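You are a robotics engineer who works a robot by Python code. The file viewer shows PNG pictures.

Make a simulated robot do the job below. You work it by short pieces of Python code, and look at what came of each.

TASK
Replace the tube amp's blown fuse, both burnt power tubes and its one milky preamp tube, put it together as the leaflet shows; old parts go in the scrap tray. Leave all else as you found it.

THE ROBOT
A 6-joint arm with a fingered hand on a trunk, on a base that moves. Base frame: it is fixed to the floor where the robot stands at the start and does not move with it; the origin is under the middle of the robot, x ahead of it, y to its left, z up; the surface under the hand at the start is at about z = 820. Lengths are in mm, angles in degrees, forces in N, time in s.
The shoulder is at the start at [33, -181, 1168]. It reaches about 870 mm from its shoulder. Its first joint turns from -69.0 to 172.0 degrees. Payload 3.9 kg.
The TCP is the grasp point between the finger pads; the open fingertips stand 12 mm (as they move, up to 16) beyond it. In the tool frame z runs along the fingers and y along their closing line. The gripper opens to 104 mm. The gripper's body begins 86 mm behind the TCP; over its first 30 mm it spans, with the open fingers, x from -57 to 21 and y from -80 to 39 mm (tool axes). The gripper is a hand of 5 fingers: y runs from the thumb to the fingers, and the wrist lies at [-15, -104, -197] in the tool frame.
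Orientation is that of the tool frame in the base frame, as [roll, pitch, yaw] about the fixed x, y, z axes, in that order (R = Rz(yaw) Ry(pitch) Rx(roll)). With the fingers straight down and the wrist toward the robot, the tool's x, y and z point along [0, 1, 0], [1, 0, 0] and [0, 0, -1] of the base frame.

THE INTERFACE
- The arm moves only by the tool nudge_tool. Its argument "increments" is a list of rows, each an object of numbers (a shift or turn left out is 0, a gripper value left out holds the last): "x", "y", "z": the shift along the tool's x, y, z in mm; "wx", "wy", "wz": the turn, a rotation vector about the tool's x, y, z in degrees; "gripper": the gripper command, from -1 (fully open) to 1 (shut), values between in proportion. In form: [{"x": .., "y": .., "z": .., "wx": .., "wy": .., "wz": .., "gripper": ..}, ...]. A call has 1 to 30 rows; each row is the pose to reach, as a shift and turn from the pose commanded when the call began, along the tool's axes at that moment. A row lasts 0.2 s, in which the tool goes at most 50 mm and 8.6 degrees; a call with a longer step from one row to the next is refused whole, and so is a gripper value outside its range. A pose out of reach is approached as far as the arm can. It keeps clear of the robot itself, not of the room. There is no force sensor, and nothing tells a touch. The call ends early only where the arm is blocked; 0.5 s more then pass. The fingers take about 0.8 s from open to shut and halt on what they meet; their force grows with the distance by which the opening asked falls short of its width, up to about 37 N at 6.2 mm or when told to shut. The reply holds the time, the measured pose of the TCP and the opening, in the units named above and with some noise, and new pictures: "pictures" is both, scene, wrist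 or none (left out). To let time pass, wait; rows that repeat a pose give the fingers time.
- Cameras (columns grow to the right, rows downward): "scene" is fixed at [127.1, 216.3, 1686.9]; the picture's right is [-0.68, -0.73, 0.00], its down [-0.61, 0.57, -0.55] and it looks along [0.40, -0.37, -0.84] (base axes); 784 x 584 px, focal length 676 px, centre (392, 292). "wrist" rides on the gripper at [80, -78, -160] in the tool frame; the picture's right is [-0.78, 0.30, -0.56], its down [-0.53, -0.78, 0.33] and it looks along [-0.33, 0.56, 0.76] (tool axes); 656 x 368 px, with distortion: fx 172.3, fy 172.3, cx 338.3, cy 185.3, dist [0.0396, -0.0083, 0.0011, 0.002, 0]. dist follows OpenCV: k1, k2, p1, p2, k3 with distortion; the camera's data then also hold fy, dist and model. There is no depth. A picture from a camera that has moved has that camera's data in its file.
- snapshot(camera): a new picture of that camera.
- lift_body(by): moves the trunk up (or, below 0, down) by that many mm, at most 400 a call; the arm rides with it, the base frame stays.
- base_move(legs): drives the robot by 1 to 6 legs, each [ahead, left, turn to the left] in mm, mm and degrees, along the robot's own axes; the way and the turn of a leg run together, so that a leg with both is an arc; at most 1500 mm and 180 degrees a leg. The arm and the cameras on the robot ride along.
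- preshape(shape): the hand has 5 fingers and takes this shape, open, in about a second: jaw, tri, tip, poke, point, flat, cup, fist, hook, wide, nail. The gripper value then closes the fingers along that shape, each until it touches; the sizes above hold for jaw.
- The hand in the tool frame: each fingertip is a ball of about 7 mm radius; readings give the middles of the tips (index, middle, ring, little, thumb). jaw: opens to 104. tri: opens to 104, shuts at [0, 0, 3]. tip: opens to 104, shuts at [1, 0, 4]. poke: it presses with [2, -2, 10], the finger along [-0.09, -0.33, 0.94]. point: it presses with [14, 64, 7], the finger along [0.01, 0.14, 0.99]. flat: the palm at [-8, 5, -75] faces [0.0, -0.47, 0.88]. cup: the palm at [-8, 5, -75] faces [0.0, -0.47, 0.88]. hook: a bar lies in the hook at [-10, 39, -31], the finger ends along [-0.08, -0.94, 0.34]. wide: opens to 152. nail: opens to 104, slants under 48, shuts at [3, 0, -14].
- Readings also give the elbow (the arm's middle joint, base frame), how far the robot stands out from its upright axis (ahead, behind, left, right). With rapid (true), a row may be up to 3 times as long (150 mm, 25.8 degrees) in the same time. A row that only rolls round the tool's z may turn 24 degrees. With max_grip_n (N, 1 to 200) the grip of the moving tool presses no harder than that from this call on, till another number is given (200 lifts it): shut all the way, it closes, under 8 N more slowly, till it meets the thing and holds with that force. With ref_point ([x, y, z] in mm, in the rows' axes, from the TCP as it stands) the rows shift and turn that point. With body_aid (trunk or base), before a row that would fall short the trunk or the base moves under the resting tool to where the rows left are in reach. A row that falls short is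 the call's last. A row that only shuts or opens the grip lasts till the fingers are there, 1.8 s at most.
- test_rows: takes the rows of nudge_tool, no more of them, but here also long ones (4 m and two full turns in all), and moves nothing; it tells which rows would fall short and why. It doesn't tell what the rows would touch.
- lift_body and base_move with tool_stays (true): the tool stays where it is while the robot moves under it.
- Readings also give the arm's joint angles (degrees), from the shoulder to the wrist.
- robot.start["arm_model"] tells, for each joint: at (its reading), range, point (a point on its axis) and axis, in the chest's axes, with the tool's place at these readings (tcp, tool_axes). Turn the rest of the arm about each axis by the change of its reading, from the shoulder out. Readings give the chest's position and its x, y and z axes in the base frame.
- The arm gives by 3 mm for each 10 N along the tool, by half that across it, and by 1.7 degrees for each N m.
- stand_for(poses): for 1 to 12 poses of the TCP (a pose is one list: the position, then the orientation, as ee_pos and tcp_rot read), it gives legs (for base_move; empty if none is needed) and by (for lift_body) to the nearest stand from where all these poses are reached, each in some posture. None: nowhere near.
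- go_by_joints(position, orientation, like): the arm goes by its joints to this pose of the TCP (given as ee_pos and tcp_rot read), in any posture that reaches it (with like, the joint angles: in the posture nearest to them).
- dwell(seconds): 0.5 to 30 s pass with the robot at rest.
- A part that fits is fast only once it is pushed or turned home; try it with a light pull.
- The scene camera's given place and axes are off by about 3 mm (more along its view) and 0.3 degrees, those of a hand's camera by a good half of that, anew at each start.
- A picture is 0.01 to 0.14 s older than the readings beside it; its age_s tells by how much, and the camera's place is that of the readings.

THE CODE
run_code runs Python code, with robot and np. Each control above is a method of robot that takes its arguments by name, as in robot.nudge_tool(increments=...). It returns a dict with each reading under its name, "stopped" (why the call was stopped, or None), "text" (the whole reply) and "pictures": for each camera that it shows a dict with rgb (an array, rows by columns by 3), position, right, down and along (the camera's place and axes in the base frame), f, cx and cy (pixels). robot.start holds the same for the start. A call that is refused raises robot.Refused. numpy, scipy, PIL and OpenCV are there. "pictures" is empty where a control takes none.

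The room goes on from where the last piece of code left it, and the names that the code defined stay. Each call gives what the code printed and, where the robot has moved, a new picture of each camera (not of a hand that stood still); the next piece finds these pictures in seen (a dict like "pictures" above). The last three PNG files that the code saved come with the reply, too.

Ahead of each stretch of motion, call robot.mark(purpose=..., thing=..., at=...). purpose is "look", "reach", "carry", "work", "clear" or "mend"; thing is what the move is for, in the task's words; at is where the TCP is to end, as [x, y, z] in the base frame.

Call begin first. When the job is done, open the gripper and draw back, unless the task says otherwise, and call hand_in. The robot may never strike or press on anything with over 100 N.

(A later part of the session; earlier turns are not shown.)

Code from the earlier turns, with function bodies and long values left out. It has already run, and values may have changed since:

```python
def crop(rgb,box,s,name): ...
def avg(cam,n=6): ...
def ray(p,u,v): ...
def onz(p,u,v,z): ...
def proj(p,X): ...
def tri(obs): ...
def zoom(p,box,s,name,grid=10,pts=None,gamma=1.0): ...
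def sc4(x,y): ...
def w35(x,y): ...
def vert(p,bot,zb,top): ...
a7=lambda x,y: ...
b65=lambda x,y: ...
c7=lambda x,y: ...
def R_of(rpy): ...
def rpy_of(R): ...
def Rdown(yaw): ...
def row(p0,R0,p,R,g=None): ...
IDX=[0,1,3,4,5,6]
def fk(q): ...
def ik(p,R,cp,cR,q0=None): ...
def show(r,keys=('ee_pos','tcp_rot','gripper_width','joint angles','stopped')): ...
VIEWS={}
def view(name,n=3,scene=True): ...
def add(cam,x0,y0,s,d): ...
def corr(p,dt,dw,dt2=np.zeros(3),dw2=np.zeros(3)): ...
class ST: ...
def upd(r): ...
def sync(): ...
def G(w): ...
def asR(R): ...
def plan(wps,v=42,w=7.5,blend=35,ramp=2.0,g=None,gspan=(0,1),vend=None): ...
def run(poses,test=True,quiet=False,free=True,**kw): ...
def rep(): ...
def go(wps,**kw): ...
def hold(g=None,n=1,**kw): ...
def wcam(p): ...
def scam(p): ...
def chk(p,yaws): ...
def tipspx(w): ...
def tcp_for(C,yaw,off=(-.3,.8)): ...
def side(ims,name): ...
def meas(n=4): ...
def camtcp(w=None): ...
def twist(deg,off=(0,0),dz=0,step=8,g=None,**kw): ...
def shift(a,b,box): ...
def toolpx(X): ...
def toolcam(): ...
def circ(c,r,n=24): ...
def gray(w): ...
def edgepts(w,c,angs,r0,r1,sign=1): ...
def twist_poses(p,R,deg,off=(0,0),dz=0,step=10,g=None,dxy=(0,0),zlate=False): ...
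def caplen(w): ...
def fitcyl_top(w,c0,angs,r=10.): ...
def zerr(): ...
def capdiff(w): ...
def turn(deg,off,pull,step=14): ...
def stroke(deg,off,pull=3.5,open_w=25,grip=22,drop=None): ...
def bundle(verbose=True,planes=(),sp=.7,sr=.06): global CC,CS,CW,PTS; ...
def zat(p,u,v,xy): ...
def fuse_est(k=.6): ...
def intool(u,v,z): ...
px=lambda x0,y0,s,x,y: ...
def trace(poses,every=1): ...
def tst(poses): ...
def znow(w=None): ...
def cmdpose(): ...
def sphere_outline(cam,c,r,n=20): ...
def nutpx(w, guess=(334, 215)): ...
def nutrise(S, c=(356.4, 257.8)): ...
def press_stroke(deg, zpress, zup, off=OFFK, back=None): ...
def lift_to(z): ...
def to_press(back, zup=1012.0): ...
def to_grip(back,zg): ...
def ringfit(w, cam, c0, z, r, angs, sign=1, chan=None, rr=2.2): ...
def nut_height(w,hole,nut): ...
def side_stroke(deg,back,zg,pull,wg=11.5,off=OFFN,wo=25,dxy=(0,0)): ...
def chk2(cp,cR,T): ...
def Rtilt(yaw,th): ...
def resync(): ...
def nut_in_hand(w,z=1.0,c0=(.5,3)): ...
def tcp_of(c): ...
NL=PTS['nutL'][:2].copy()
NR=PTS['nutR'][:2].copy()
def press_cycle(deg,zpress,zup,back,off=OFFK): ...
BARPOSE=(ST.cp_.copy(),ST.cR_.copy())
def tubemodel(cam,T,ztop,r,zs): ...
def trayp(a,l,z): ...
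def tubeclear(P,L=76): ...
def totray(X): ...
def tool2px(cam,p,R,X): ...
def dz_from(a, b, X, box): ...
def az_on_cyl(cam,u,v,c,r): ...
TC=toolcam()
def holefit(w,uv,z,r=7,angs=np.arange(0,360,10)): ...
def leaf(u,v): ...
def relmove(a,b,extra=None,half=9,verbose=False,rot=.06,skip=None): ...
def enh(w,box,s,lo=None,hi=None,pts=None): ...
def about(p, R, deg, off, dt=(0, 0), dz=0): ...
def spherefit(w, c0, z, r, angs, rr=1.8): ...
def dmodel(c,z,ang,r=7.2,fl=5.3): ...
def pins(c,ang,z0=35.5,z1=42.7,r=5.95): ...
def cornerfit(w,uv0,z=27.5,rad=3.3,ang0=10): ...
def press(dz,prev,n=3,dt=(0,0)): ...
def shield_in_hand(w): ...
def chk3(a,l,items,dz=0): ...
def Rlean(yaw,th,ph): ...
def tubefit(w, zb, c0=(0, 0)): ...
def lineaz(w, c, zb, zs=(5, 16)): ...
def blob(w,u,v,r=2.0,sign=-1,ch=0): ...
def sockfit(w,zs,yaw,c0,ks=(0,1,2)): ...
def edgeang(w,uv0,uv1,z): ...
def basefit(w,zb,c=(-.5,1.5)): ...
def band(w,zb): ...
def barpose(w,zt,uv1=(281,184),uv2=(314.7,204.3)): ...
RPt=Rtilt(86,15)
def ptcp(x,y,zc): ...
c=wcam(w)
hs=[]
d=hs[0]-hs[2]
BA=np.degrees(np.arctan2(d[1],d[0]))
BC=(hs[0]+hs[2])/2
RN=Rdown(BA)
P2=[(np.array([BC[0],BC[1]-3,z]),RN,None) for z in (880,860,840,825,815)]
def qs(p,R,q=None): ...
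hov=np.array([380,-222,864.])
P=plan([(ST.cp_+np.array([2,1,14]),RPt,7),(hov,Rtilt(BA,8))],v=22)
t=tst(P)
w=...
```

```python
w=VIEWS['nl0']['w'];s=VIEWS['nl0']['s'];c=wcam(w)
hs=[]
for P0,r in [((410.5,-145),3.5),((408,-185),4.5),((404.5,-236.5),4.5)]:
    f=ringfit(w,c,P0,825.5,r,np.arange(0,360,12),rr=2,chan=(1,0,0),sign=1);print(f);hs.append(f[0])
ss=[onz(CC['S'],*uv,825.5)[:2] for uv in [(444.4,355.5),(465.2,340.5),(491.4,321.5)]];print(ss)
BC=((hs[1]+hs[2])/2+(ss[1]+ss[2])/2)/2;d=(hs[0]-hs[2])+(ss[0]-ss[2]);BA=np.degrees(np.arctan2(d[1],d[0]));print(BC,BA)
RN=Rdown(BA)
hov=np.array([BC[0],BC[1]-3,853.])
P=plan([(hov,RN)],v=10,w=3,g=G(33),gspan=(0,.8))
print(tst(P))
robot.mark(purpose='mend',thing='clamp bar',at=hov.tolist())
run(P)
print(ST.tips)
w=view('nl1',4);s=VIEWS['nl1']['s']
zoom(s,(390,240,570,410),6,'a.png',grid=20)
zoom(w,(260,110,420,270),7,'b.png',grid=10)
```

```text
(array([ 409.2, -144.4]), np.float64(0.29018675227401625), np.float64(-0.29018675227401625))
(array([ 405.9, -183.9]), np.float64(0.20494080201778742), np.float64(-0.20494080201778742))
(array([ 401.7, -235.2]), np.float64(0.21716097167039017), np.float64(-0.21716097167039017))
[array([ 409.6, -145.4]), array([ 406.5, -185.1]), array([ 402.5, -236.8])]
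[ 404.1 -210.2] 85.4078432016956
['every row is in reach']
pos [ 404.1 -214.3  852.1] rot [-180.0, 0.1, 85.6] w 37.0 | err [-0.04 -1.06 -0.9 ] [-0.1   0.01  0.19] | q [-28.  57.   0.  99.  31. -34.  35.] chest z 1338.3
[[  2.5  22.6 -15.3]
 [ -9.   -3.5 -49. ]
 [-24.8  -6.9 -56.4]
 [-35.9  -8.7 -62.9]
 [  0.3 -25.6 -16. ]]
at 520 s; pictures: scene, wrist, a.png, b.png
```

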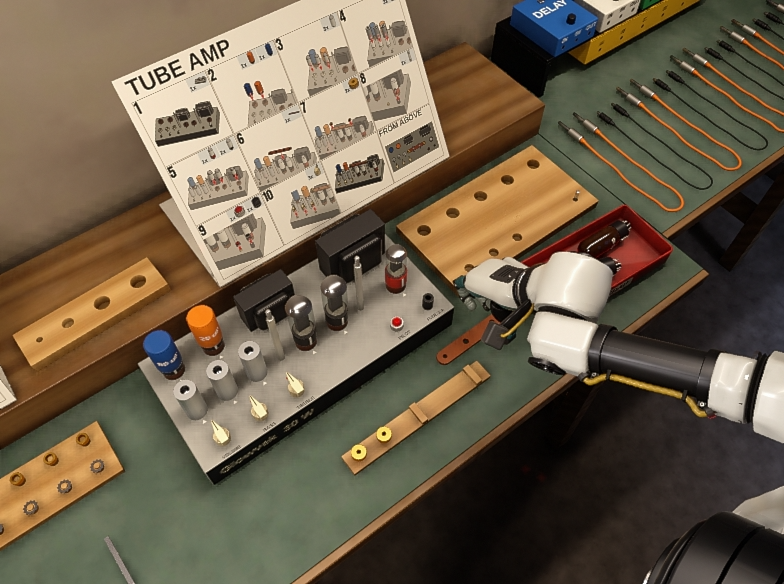

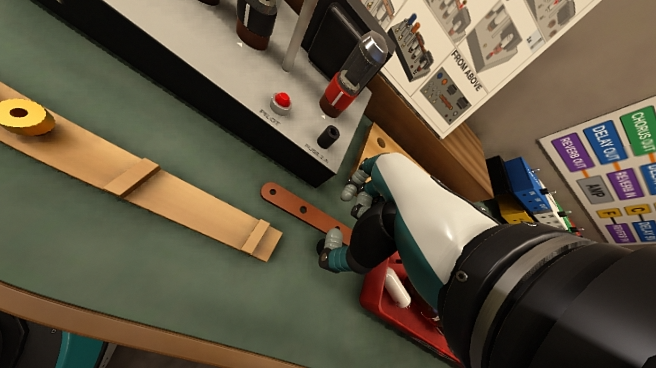

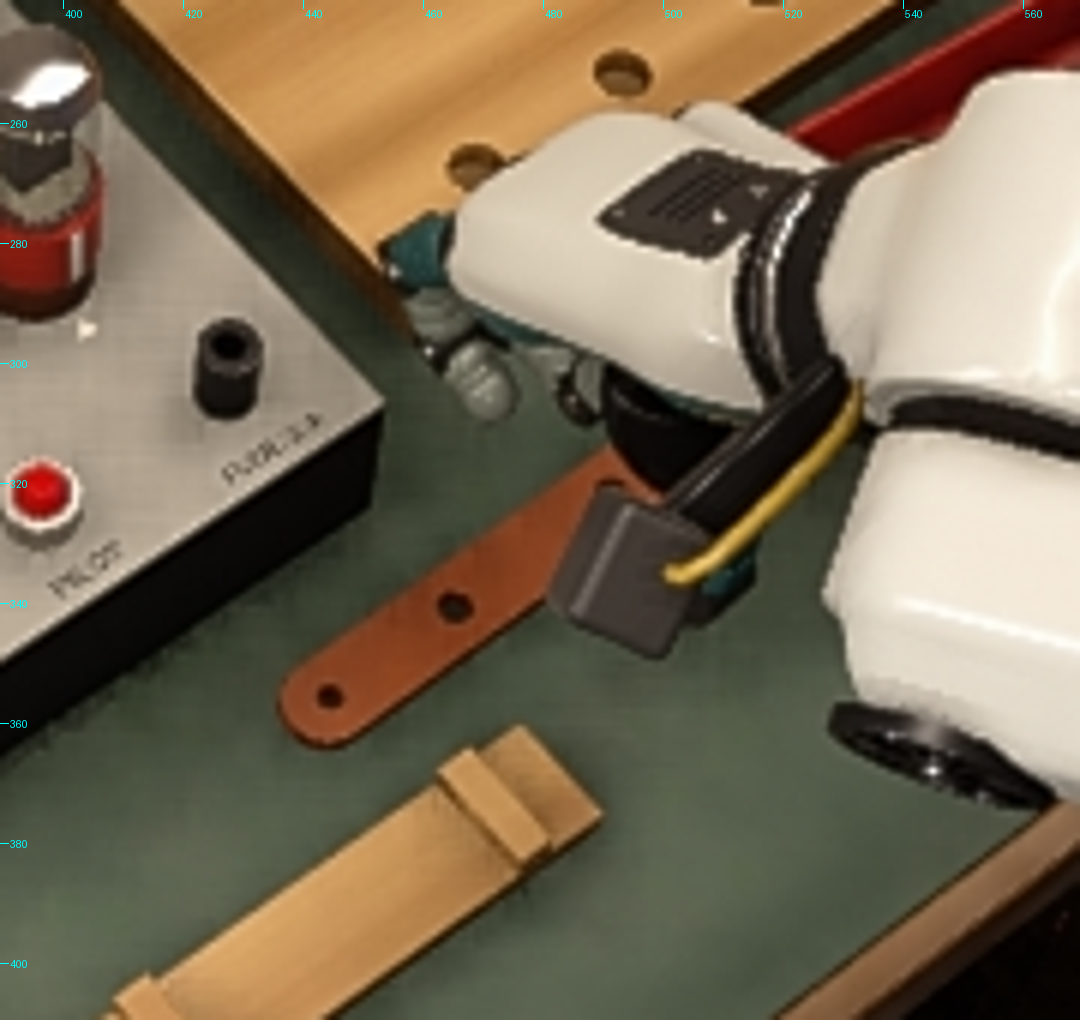

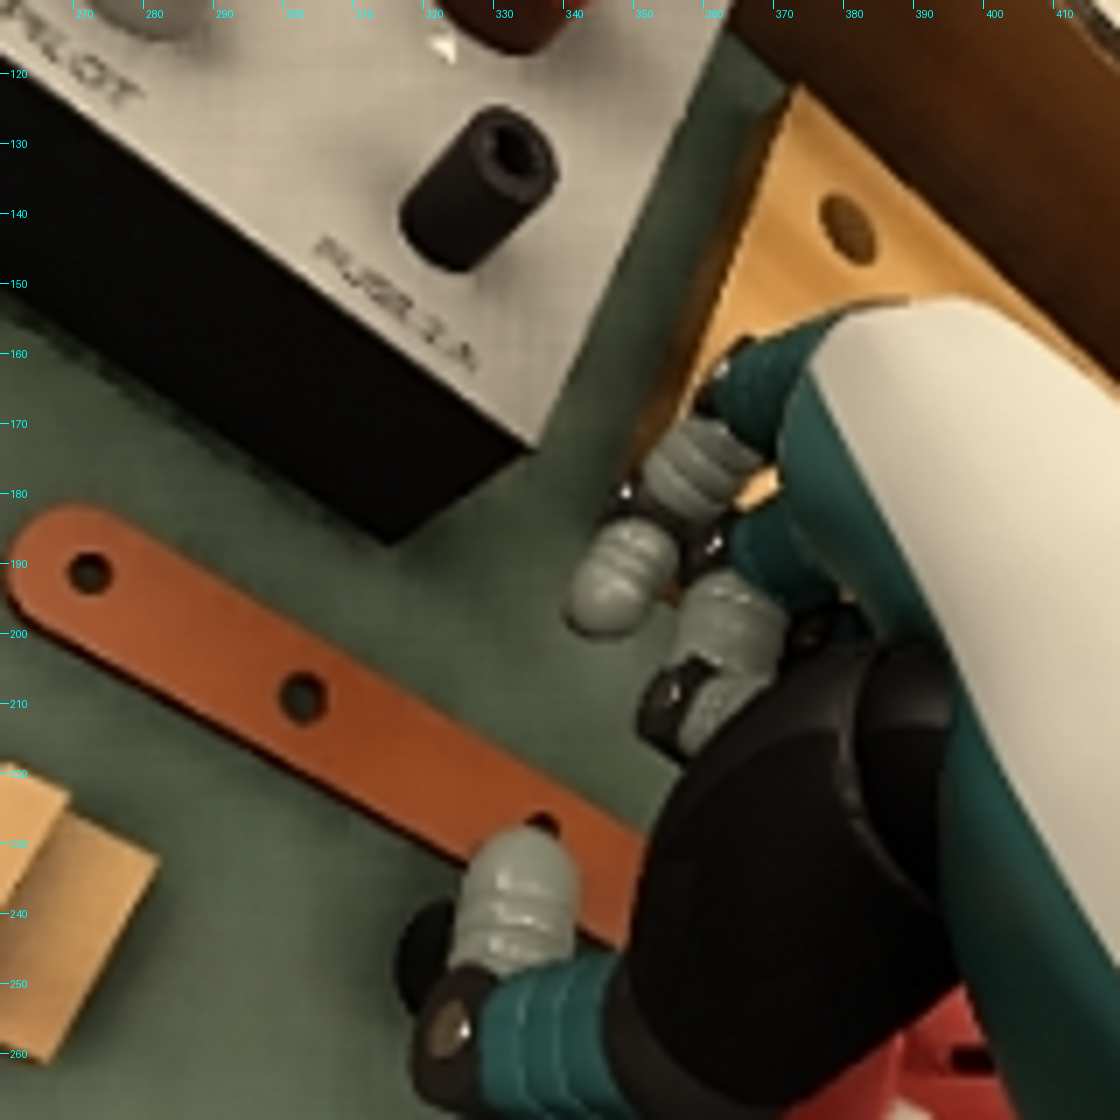

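```python
w=VIEWS['nl1']['w'];c=wcam(w)
hs=[]
for P0,r in [((409.5,-145),3.5),((406,-185),4.5)]:
    f=ringfit(w,c,P0,825.5,r,np.arange(0,360,12),rr=2,chan=(1,0,0),sign=1);hs.append(f[0])
p0,R0=camtcp(w);print(hs,p0,ST.cp_)
u=np.array([np.cos(np.radians(BA)),np.sin(np.radians(BA))])
bc=((hs[0]-65.8*u)+(hs[1]-26*u))/2
rel=R0.T@(np.r_[bc,825.5]-p0);print('bar centre in tool',rel.round(2))
print(proj(TC,ST.tips[[0,4]]))
# want bar centre at tool (0,-1)
tgt=ST.cp_+ST.cR_@np.array([rel[0]+0.3,rel[1]+1.0,0]);tgt[2]=815
print(tgt)
robot.mark(purpose='mend',thing='clamp bar',at=tgt.tolist())
go([(np.r_[tgt[:2],840],RN,8),(tgt,RN)],v=9,ramp=2)
print(ST.tips[[0,4]])
w=view('nl2',4);s=VIEWS['nl2']['s']
zoom(s,(420,270,550,390),8,'a.png',grid=20)
zoom(w,(280,160,390,270),10,'b.png',grid=10)
print(relmove(VIEWS['nl1']['w'],w,rot=.3),tgt-hov)
```

```text
[array([ 408.2, -145.9]), array([ 404.9, -185.5])] [ 403.  -214.   852.2] [ 404.1 -213.2  853. ]
bar centre in tool [ 2.6 -0.2 26.7]
[[346.1 194.7]
 [334.7 236.3]]
[ 405.1 -210.4  815. ]
pos [ 404.5 -209.8  815.1] rot [-180.0, 0.1, 85.7] w 33.3 | err [-0.61  0.65  0.1 ] [-0.1   0.01  0.29] | q [-22.  48.   0.  93.  32. -35.  23.] chest z 1338.3
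[[  2.5  23.7 -14.4]
 [  1.6 -23.4 -14.2]]
[  3.    3.  -39.5   0.5  -0.1   0.8] [  1.    2.8 -38. ]
at 521 s; pictures: scene, wrist, a.png, b.png
```

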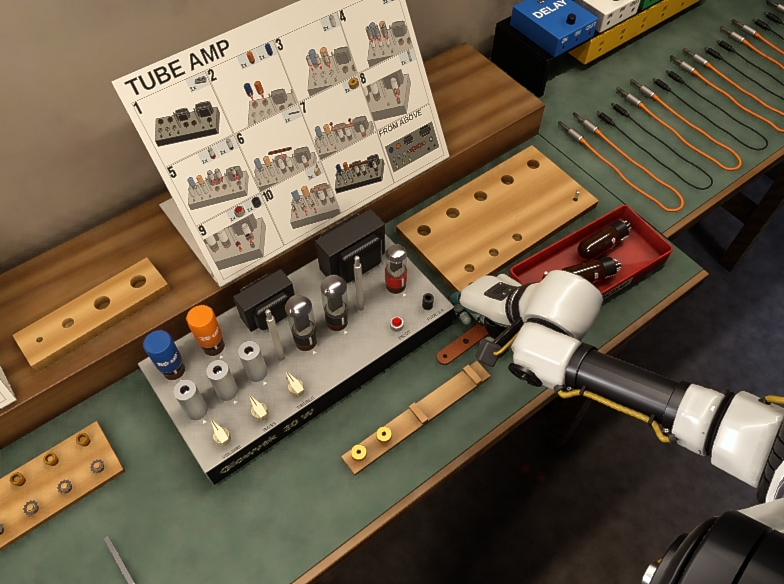

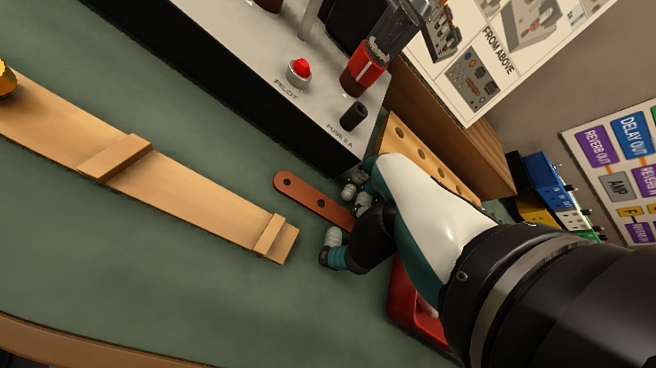

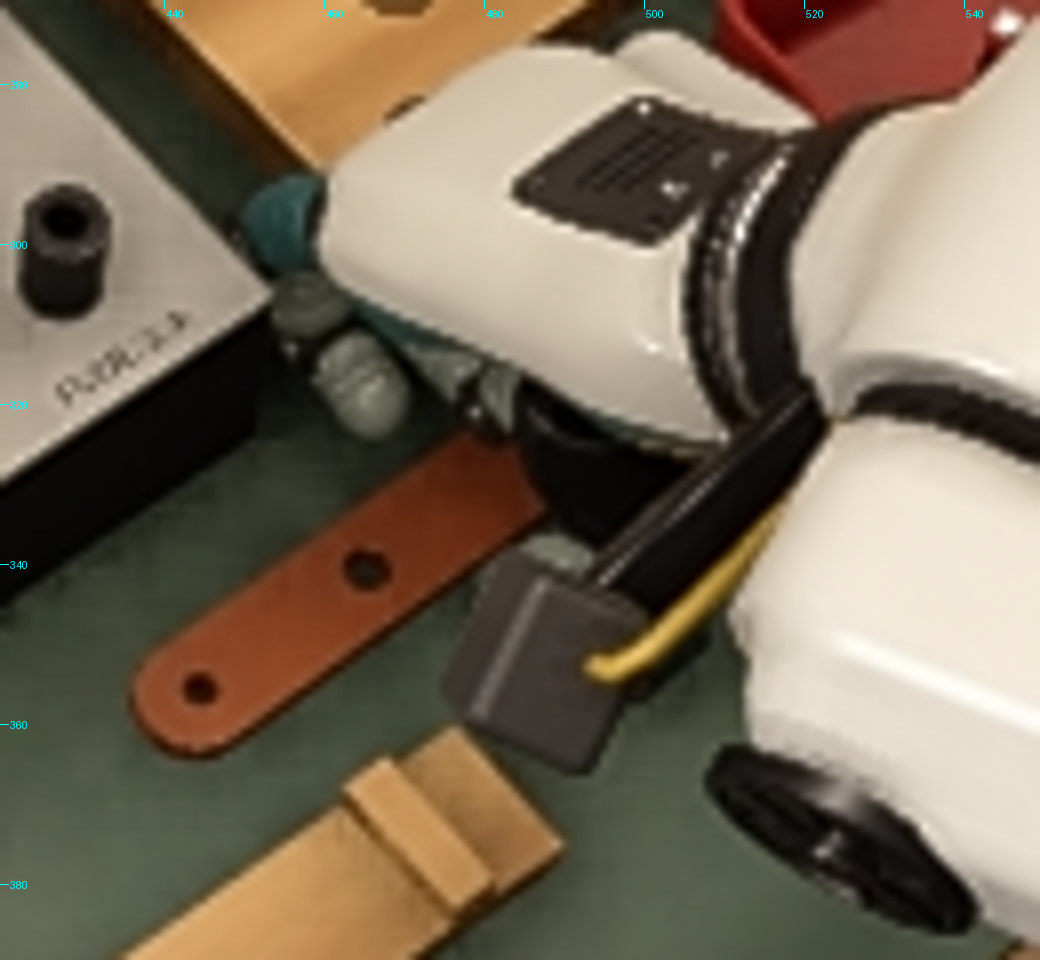

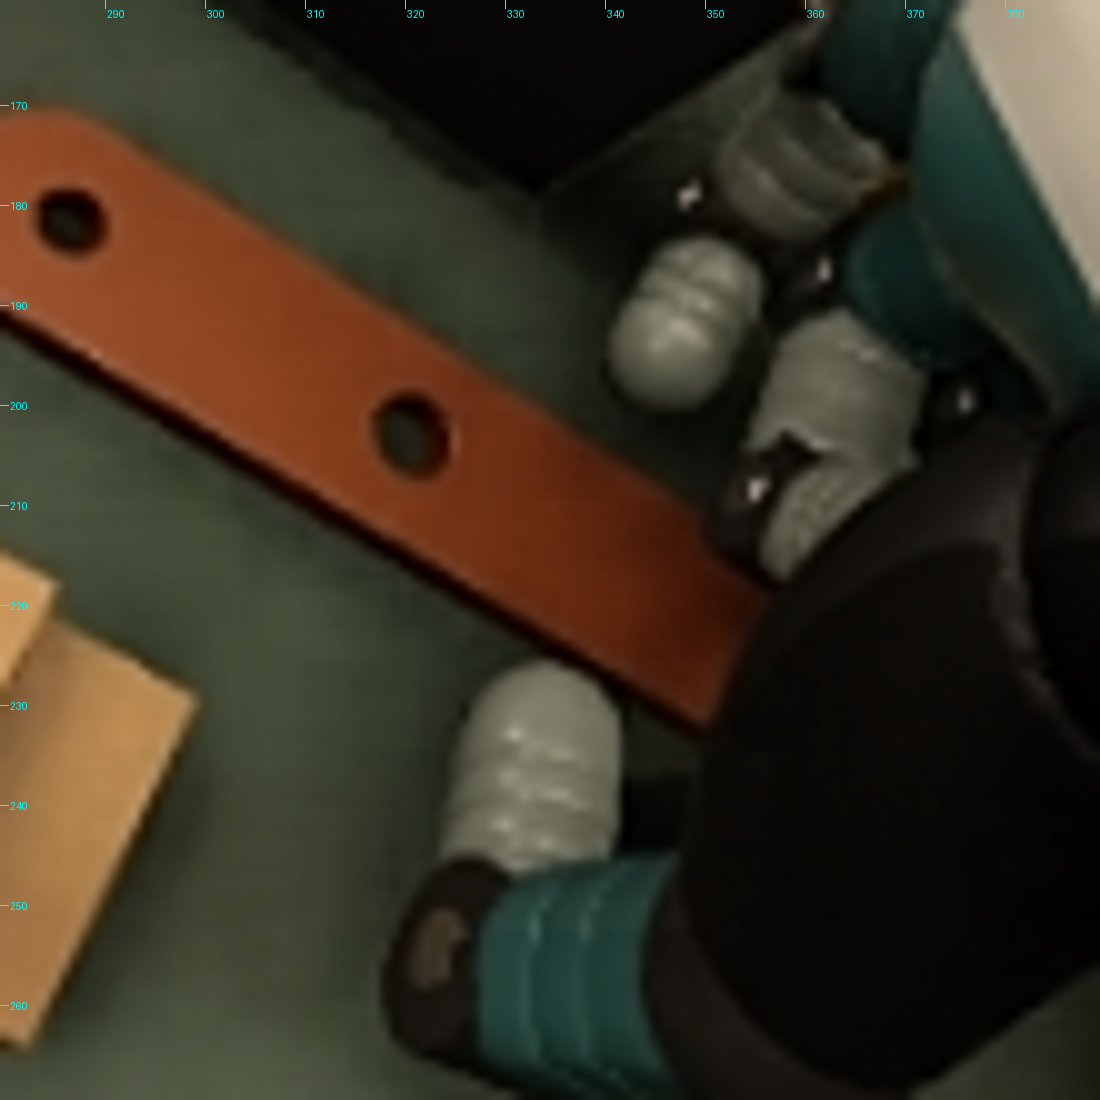

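```python
w0=VIEWS['nl2']['w']
print(barpose(w0,-10.5,uv1=(286.6,181.6),uv2=(320.7,203)))
go([(ST.cp_+np.array([0,0,-1.6]),RN)],v=2,ramp=1)
w=view('nl3',5)
print(relmove(w0,w,rot=.3),ST.tips[[0,4]])
print(barpose(w,-12,uv1=(287,181),uv2=(321.5,202.7)))
print('tip shifts',shift(w0,w,(338,182,358,202)),shift(w0,w,(322,224,344,246)))
```

```text
{'end': [64.41, 0.04], 'mid': [24.58, -0.43], 'L': 39.83, 'ang': 0.67, 'centre': [-1.42, -0.73], 'res': (np.float64(0.24), np.float64(0.16), np.float64(-0.24), np.float64(-0.15))}
pos [ 405.8 -208.4  814.1] rot [-180.0, 0.1, 85.7] w 33.3 | err [0.69 2.05 0.7 ] [-0.1   0.01  0.29] | q [-22.  48.   0.  93.  32. -35.  23.] chest z 1338.3
[-0.6  0.4 -0.3 -0.1  0.1 -0.1] [[  2.5  23.7 -14.4]
 [  1.6 -23.4 -14.2]]
{'end': [64.08, -0.23], 'mid': [24.37, -0.59], 'L': 39.7, 'ang': 0.52, 'centre': [-1.63, -0.83], 'res': (np.float64(0.26), np.float64(0.17), np.float64(-0.26), np.float64(-0.17))}
tip shifts [-0.03999999910593033, 0.009999999776482582] [0.03999999910593033, -0.15000000596046448]
at 522 s; pictures: scene, wrist
```

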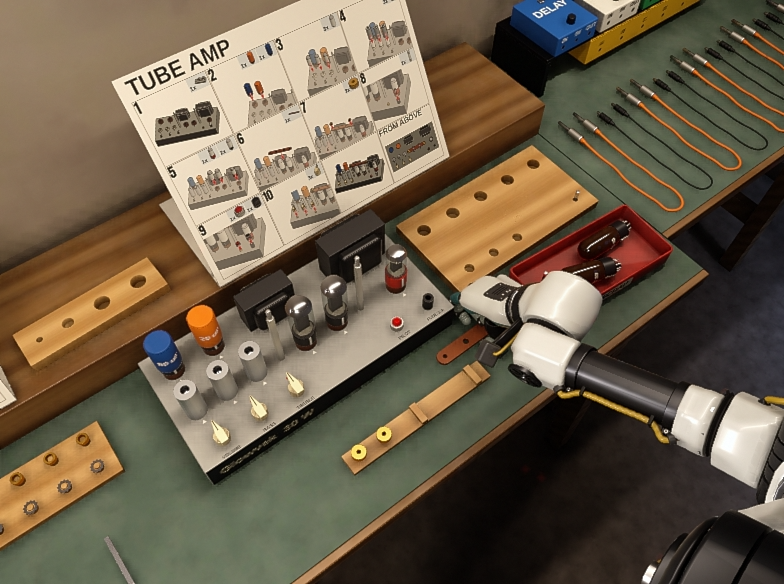

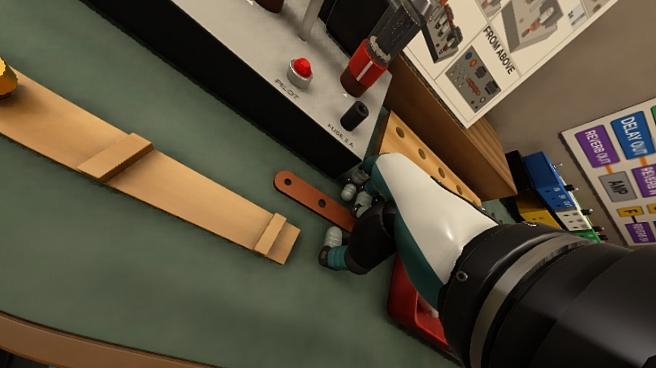

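```python
robot.mark(purpose='mend',thing='clamp bar',at=(ST.cp_+[0,0,17]).tolist())
hold(1.0,max_grip_n=5)
print(ST.tips[[0,4]])
w=view('nl4',4)
p=ST.cp_.copy()
run([(p+[0,0,z],RN,None) for z in (4,10,17)])
print(ST.tips[[0,4]])
w2=view('nl5',4);s=VIEWS['nl5']['s']
zoom(s,(420,270,550,390),8,'a.png',grid=20)
zoom(w,(270,160,390,270),9,'b.png',grid=10)
zoom(w2,(270,160,390,270),9,'c.png',grid=10)
```

```text
pos [ 405.9 -208.3  814.6] rot [-180.0, 0.0, 85.6] w 16.7 | err [0.79 2.15 1.2 ] [0.   0.   0.19] | q [-22.  48.   0.  93.  32. -35.  23.] chest z 1338.3
[[  3.6  10.6 -12.8]
 [  2.3 -22.2 -15.2]]
pos [ 405.  -209.6  831.2] rot [-180.0, 0.0, 85.6] w 15.8 | err [-0.11  0.85  0.8 ] [0.   0.   0.19] | q [-24.  51.   0.  96.  32. -35.  27.] chest z 1338.3
[[  3.1  13.1 -13.5]
 [  2.4 -19.8 -14.4]]
at 525 s; pictures: scene, wrist, a.png, b.png, c.png
```

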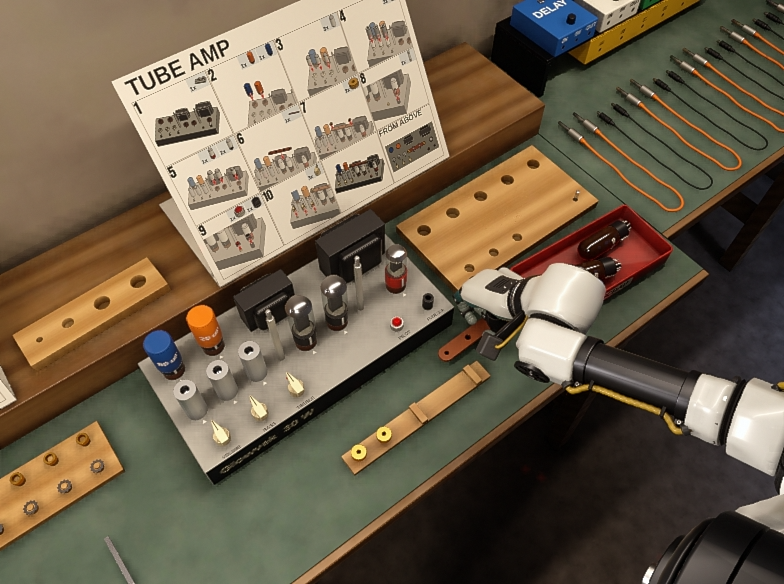

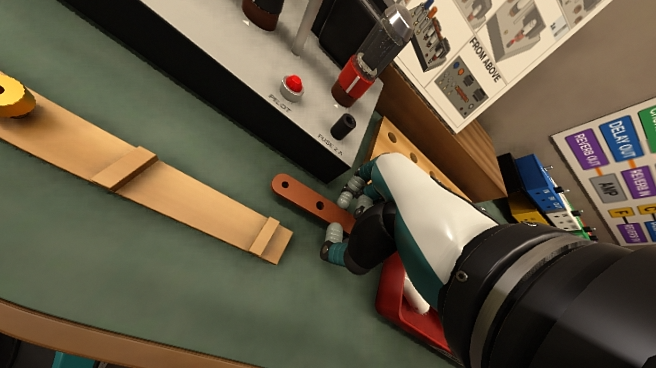

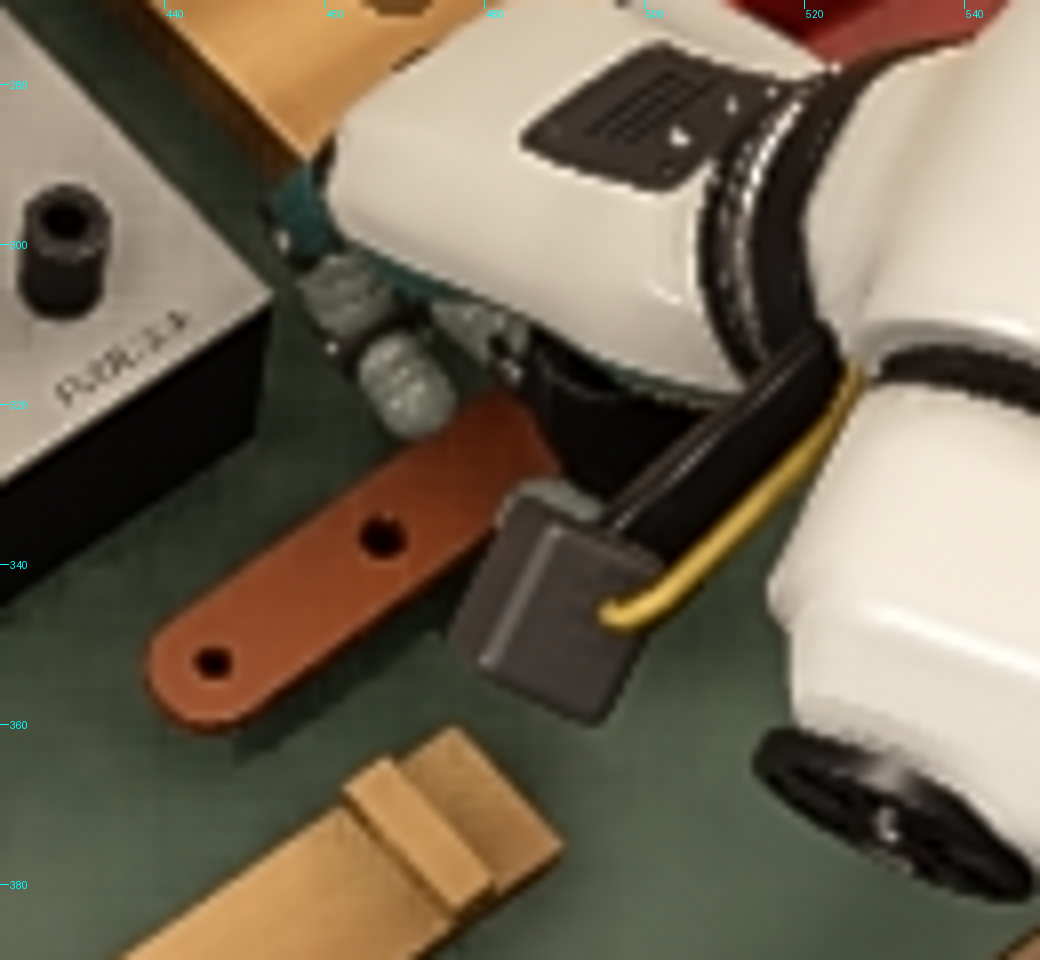

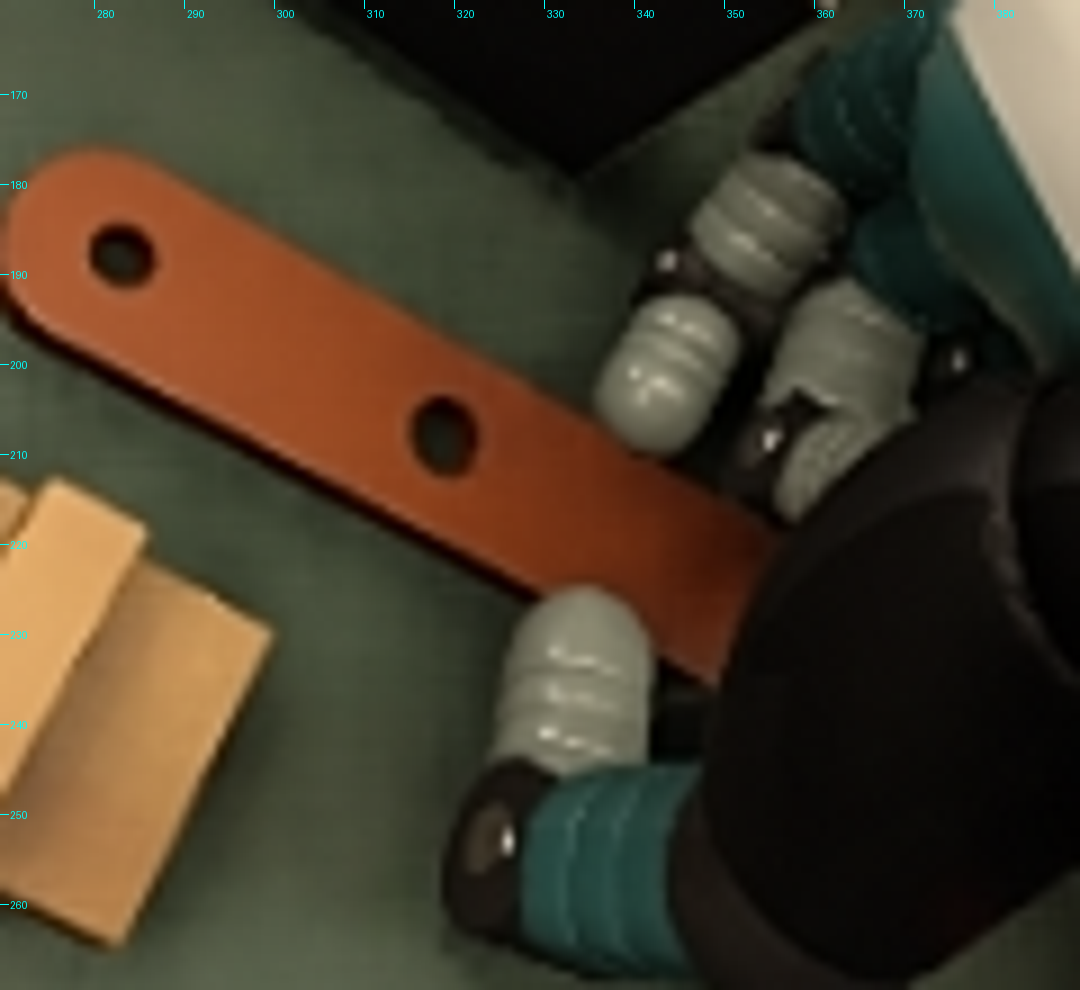

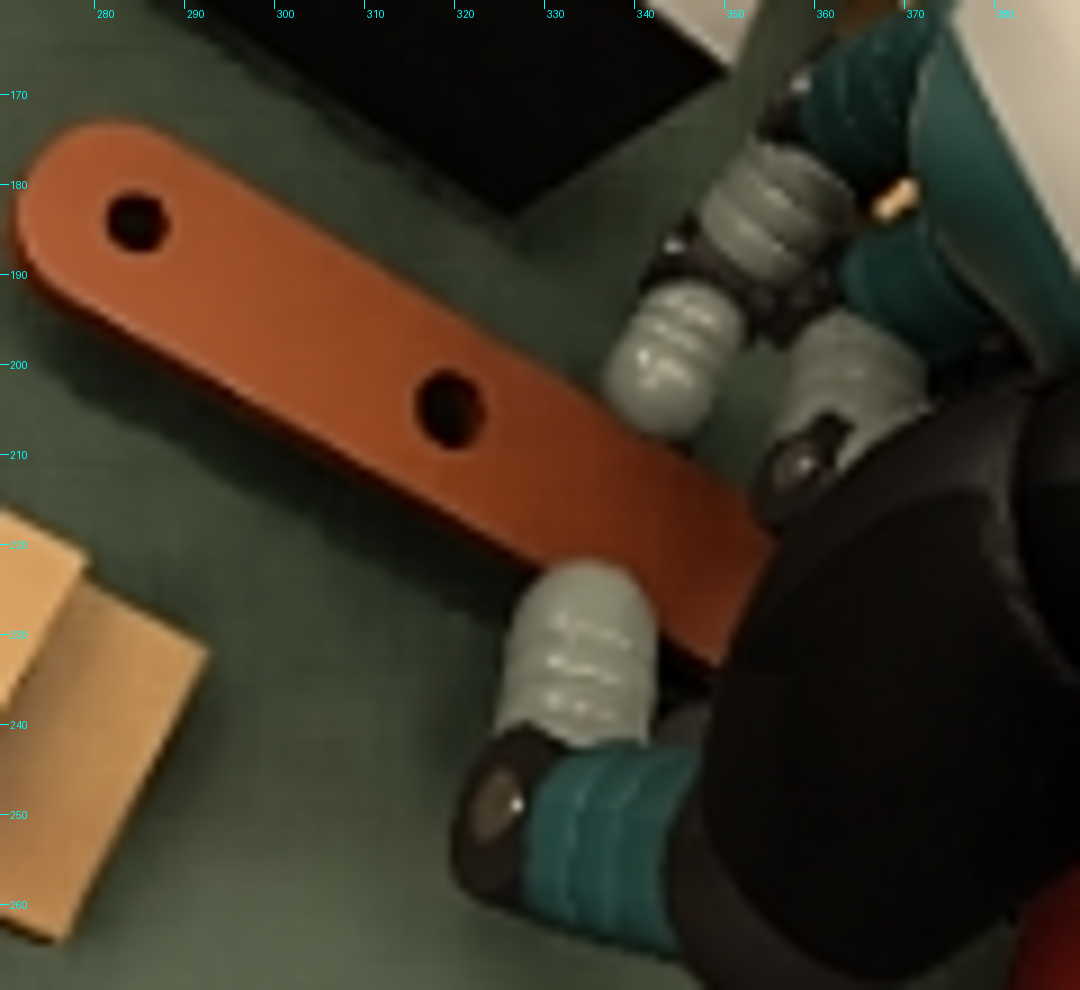

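```python
def cen(p,uv,r=5,ch=0):
    f=p['rgb'][...,ch].astype(float);u,v=uv
    for it in range(3):
        yy,xx=np.mgrid[int(round(v))-r-2:int(round(v))+r+3,int(round(u))-r-2:int(round(u))+r+3]
        m=((xx-u)**2+(yy-v)**2<=(r+.5)**2);sub=f[yy,xx]
        ring=m&((xx-u)**2+(yy-v)**2>=(r-.7)**2);hi=np.median(sub[ring]);lo=np.percentile(sub[m],5)
        wt=np.clip((hi-sub)/(hi-lo)*1.4-.2,0,1)*m
        u,v=(wt*xx).sum()/wt.sum(),(wt*yy).sum()/wt.sum()
    return np.array([u,v])
def holes(name,wu,su):
    w=VIEWS[name]['w'];s=VIEWS[name]['s'];c=wcam(w);out=[]
    for a,b,r1,r2 in zip(wu,su,(5,6),(4,4)):
        a=cen(w,a,r1);b=cen(s,b,r2)
        out.append((a,b,tri([(c,*a),(CC['S'],*b)])))
    return out
try:
    for o in holes('nl5',[(284.7,184),(319.5,205)],[(446.2,352.3),(467.3,336.6)]): print(o)
    for o in holes('nl3',[(286.6,181.6),(320.7,203)],[(444.4,355.5),(465.2,340.5)]): print(o)
except Exception as e: print(e)
w=VIEWS['nl5']['w']
for zt in (-13,-11.5,-10): print(zt,barpose(w,zt,uv1=(284.7,184),uv2=(319.5,205)))
```

```text
(array([284.7, 184.3]), array([446.2, 352.4]), (array([ 407.1, -145.1,  840.2]), [0.62, 0.62]))
(array([319.5, 205.1]), array([467.3, 336.7]), (array([ 402.1, -182.3,  846.3]), [0.24, 0.24]))
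(array([287.4, 181.5]), array([444.5, 355.7]), (array([ 409.1, -145. ,  826.5]), [0.05, 0.05]))
(array([321.5, 202.8]), array([465.4, 340.7]), (array([ 405. , -183.5,  828.6]), [0.11, 0.11]))
-13 {'end': [65.0, -4.51], 'mid': [25.76, -4.22], 'L': 39.24, 'ang': -0.42, 'centre': [-0.24, -4.03], 'res': (np.float64(0.35), np.float64(0.23), np.float64(-0.35), np.float64(-0.23))}
-11.5 {'end': [64.78, -3.76], 'mid': [25.21, -3.47], 'L': 39.57, 'ang': -0.43, 'centre': [-0.79, -3.27], 'res': (np.float64(0.35), np.float64(0.2), np.float64(-0.35), np.float64(-0.2))}
-10 {'end': [64.59, -3.05], 'mid': [24.68, -2.7], 'L': 39.91, 'ang': -0.5, 'centre': [-1.32, -2.48], 'res': (np.float64(0.31), np.float64(0.15), np.float64(-0.31), np.float64(-0.15))}
at 525 s; pictures: none, as the robot has not moved
```

```python
print(BARPOSE, NL,NR)
bp=barpose(VIEWS['nl5']['w'],-10.8,uv1=(284.7,184),uv2=(319.5,205));print(bp)
BT=np.array([*bp['centre'],-10.8]);BANG=bp['ang']
# tool y is to the right of tool x seen from above, so a + angle in the tool frame is a - angle in the world
RB=Rdown(84.4+BANG)
cb=(np.array(NL[:2])+np.array(NR[:2]))/2
TB=np.r_[cb,983.2]-RB@BT;print(TB, np.degrees(np.arctan2(*((RB@[np.cos(np.radians(BANG)),np.sin(np.radians(BANG)),0])[1::-1]))))
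hov=TB+[0,0,19.5]
P=plan([(np.array([402,-203,864.]),RN,18),(np.array([402,-110,892.]),RN,45),(np.array([440,-35,985.]),RB,45),(np.array([500,-26,1003.]),RB,25),(hov,RB)],v=25,ramp=3)
trace(P);print(tst(P),len(P))
```

```text
(array([535.5, -25.9, 983. ]), array([[ 0.1,  1. ,  0. ],
       [ 1. , -0.1, -0. ],
       [ 0. ,  0. , -1. ]])) [542.1  39.1] [529.2 -92.2]
{'end': [64.7, -3.43], 'mid': [24.96, -3.11], 'L': 39.74, 'ang': -0.46, 'centre': [-1.04, -2.9], 'res': (np.float64(0.36), np.float64(0.16), np.float64(-0.36), np.float64(-0.16))}
[538.7 -25.8 972.4] 84.4
[ 405. -209.  835.] [-24.  51.  96.  32. -35.  28.] e0 elbow[   5. -194. 1139.]
[ 404. -207.  847.] [-26.  54.  98.  31. -35.  32.] e0 elbow[   4. -204. 1153.]
[ 402. -196.  864.] [-30.  58. 102.  29. -35.  39.] e0 elbow[   3. -216. 1171.]
[ 402. -173.  873.] [-30.  56. 106.  25. -39.  41.] e0 elbow[  -0. -212. 1165.]
[ 402. -149.  880.] [-28.  54. 110.  23. -44.  42.] e0 elbow[  -4. -203. 1152.]
[ 403. -127.  890.] [-26.  50. 114.  21. -49.  41.] e0 elbow[  -5. -191. 1136.]
[ 407. -106.  903.] [-24.  47. 117.  20. -55.  39.] e0 elbow[  -3. -179. 1121.]
[413. -89. 919.] [-20.  44. 120.  19. -61.  38.] e0 elbow[   3. -165. 1106.]
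[420. -74. 937.] [-17.  41. 122.  19. -67.  36.] e0 elbow[  14. -151. 1091.]
[428. -59. 955.] [-12.  37. 124.  18. -74.  34.] e0 elbow[  28. -133. 1076.]
[439. -45. 973.] [ -7.  33. 125.  16. -80.  30.] e0 elbow[  47. -108. 1059.]
[455. -35. 987.] [ -1.  28. 124.  14. -86.  26.] e0 elbow[  73.  -82. 1046.]
[477. -29. 996.] [  5.  24. 120.  13. -88.  23.] e0 elbow[ 100.  -60. 1041.]
[ 501.  -27. 1000.] [ 10.  22. 115.  12. -89.  20.] e0 elbow[ 126.  -42. 1041.]
[522. -26. 997.] [ 13.  20. 110.  10. -87.  18.] e0 elbow[ 143.  -29. 1043.]
[534. -26. 993.] [ 15.  19. 107.  10. -86.  17.] e0 elbow[ 153.  -23. 1045.]
[539. -26. 992.] [ 16.  19. 106.  10. -86.  16.] e0 elbow[ 156.  -21. 1046.]
['every row is in reach'] 17
at 525 s; pictures: scene, wrist
```

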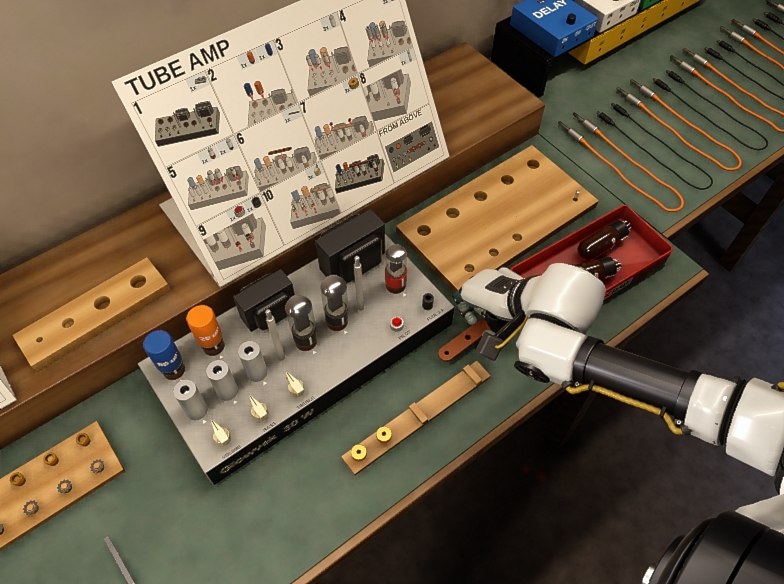

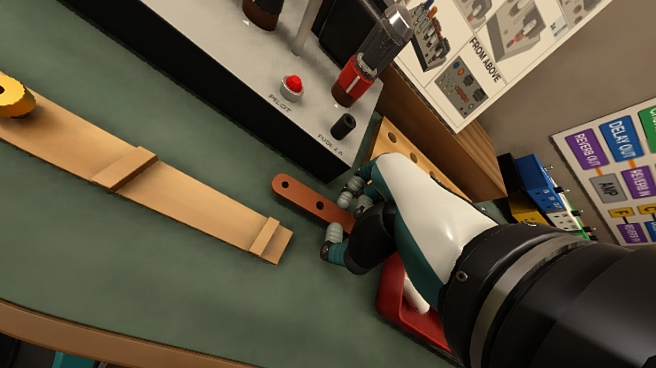

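```python
hov=TB+[0,0,21]
P=plan([(np.array([402,-203,864.]),RN,18),(np.array([402,-110,892.]),RN,45),(np.array([440,-35,985.]),RB,45),(np.array([500,-26,1004.]),RB,25),(hov,RB)],v=24,ramp=3)
robot.mark(purpose='carry',thing='clamp bar',at=TB.tolist())
run(P)
print(ST.tips[[0,4]])
w=view('nl6',5);s=VIEWS['nl6']['s']
print(barpose(w,-10.8,uv1=(284.7,184),uv2=(319.5,205)))
zoom(s,(240,210,420,370),6,'a.png',grid=20)
zoom(w,(250,150,390,270),8,'b.png',grid=10)
```

```text
pos [538.5 -26.1 993.9] rot [-179.9, 0.1, 84.1] w 16.4 | err [-0.16 -0.26  0.5 ] [-0.09  0.11  0.16] | q [ 16.  18.   0. 107.   9. -87.  16.] chest z 1336.8
[[  3.1  13.1 -13.5]
 [  0.3 -19.8 -15.5]]
{'end': [63.95, -4.43], 'mid': [24.6, -5.16], 'L': 39.36, 'ang': 1.06, 'centre': [-1.4, -5.64], 'res': (np.float64(0.56), np.float64(0.27), np.float64(0.09), np.float64(-0.12))}
at 529 s; pictures: scene, wrist, a.png, b.png
```

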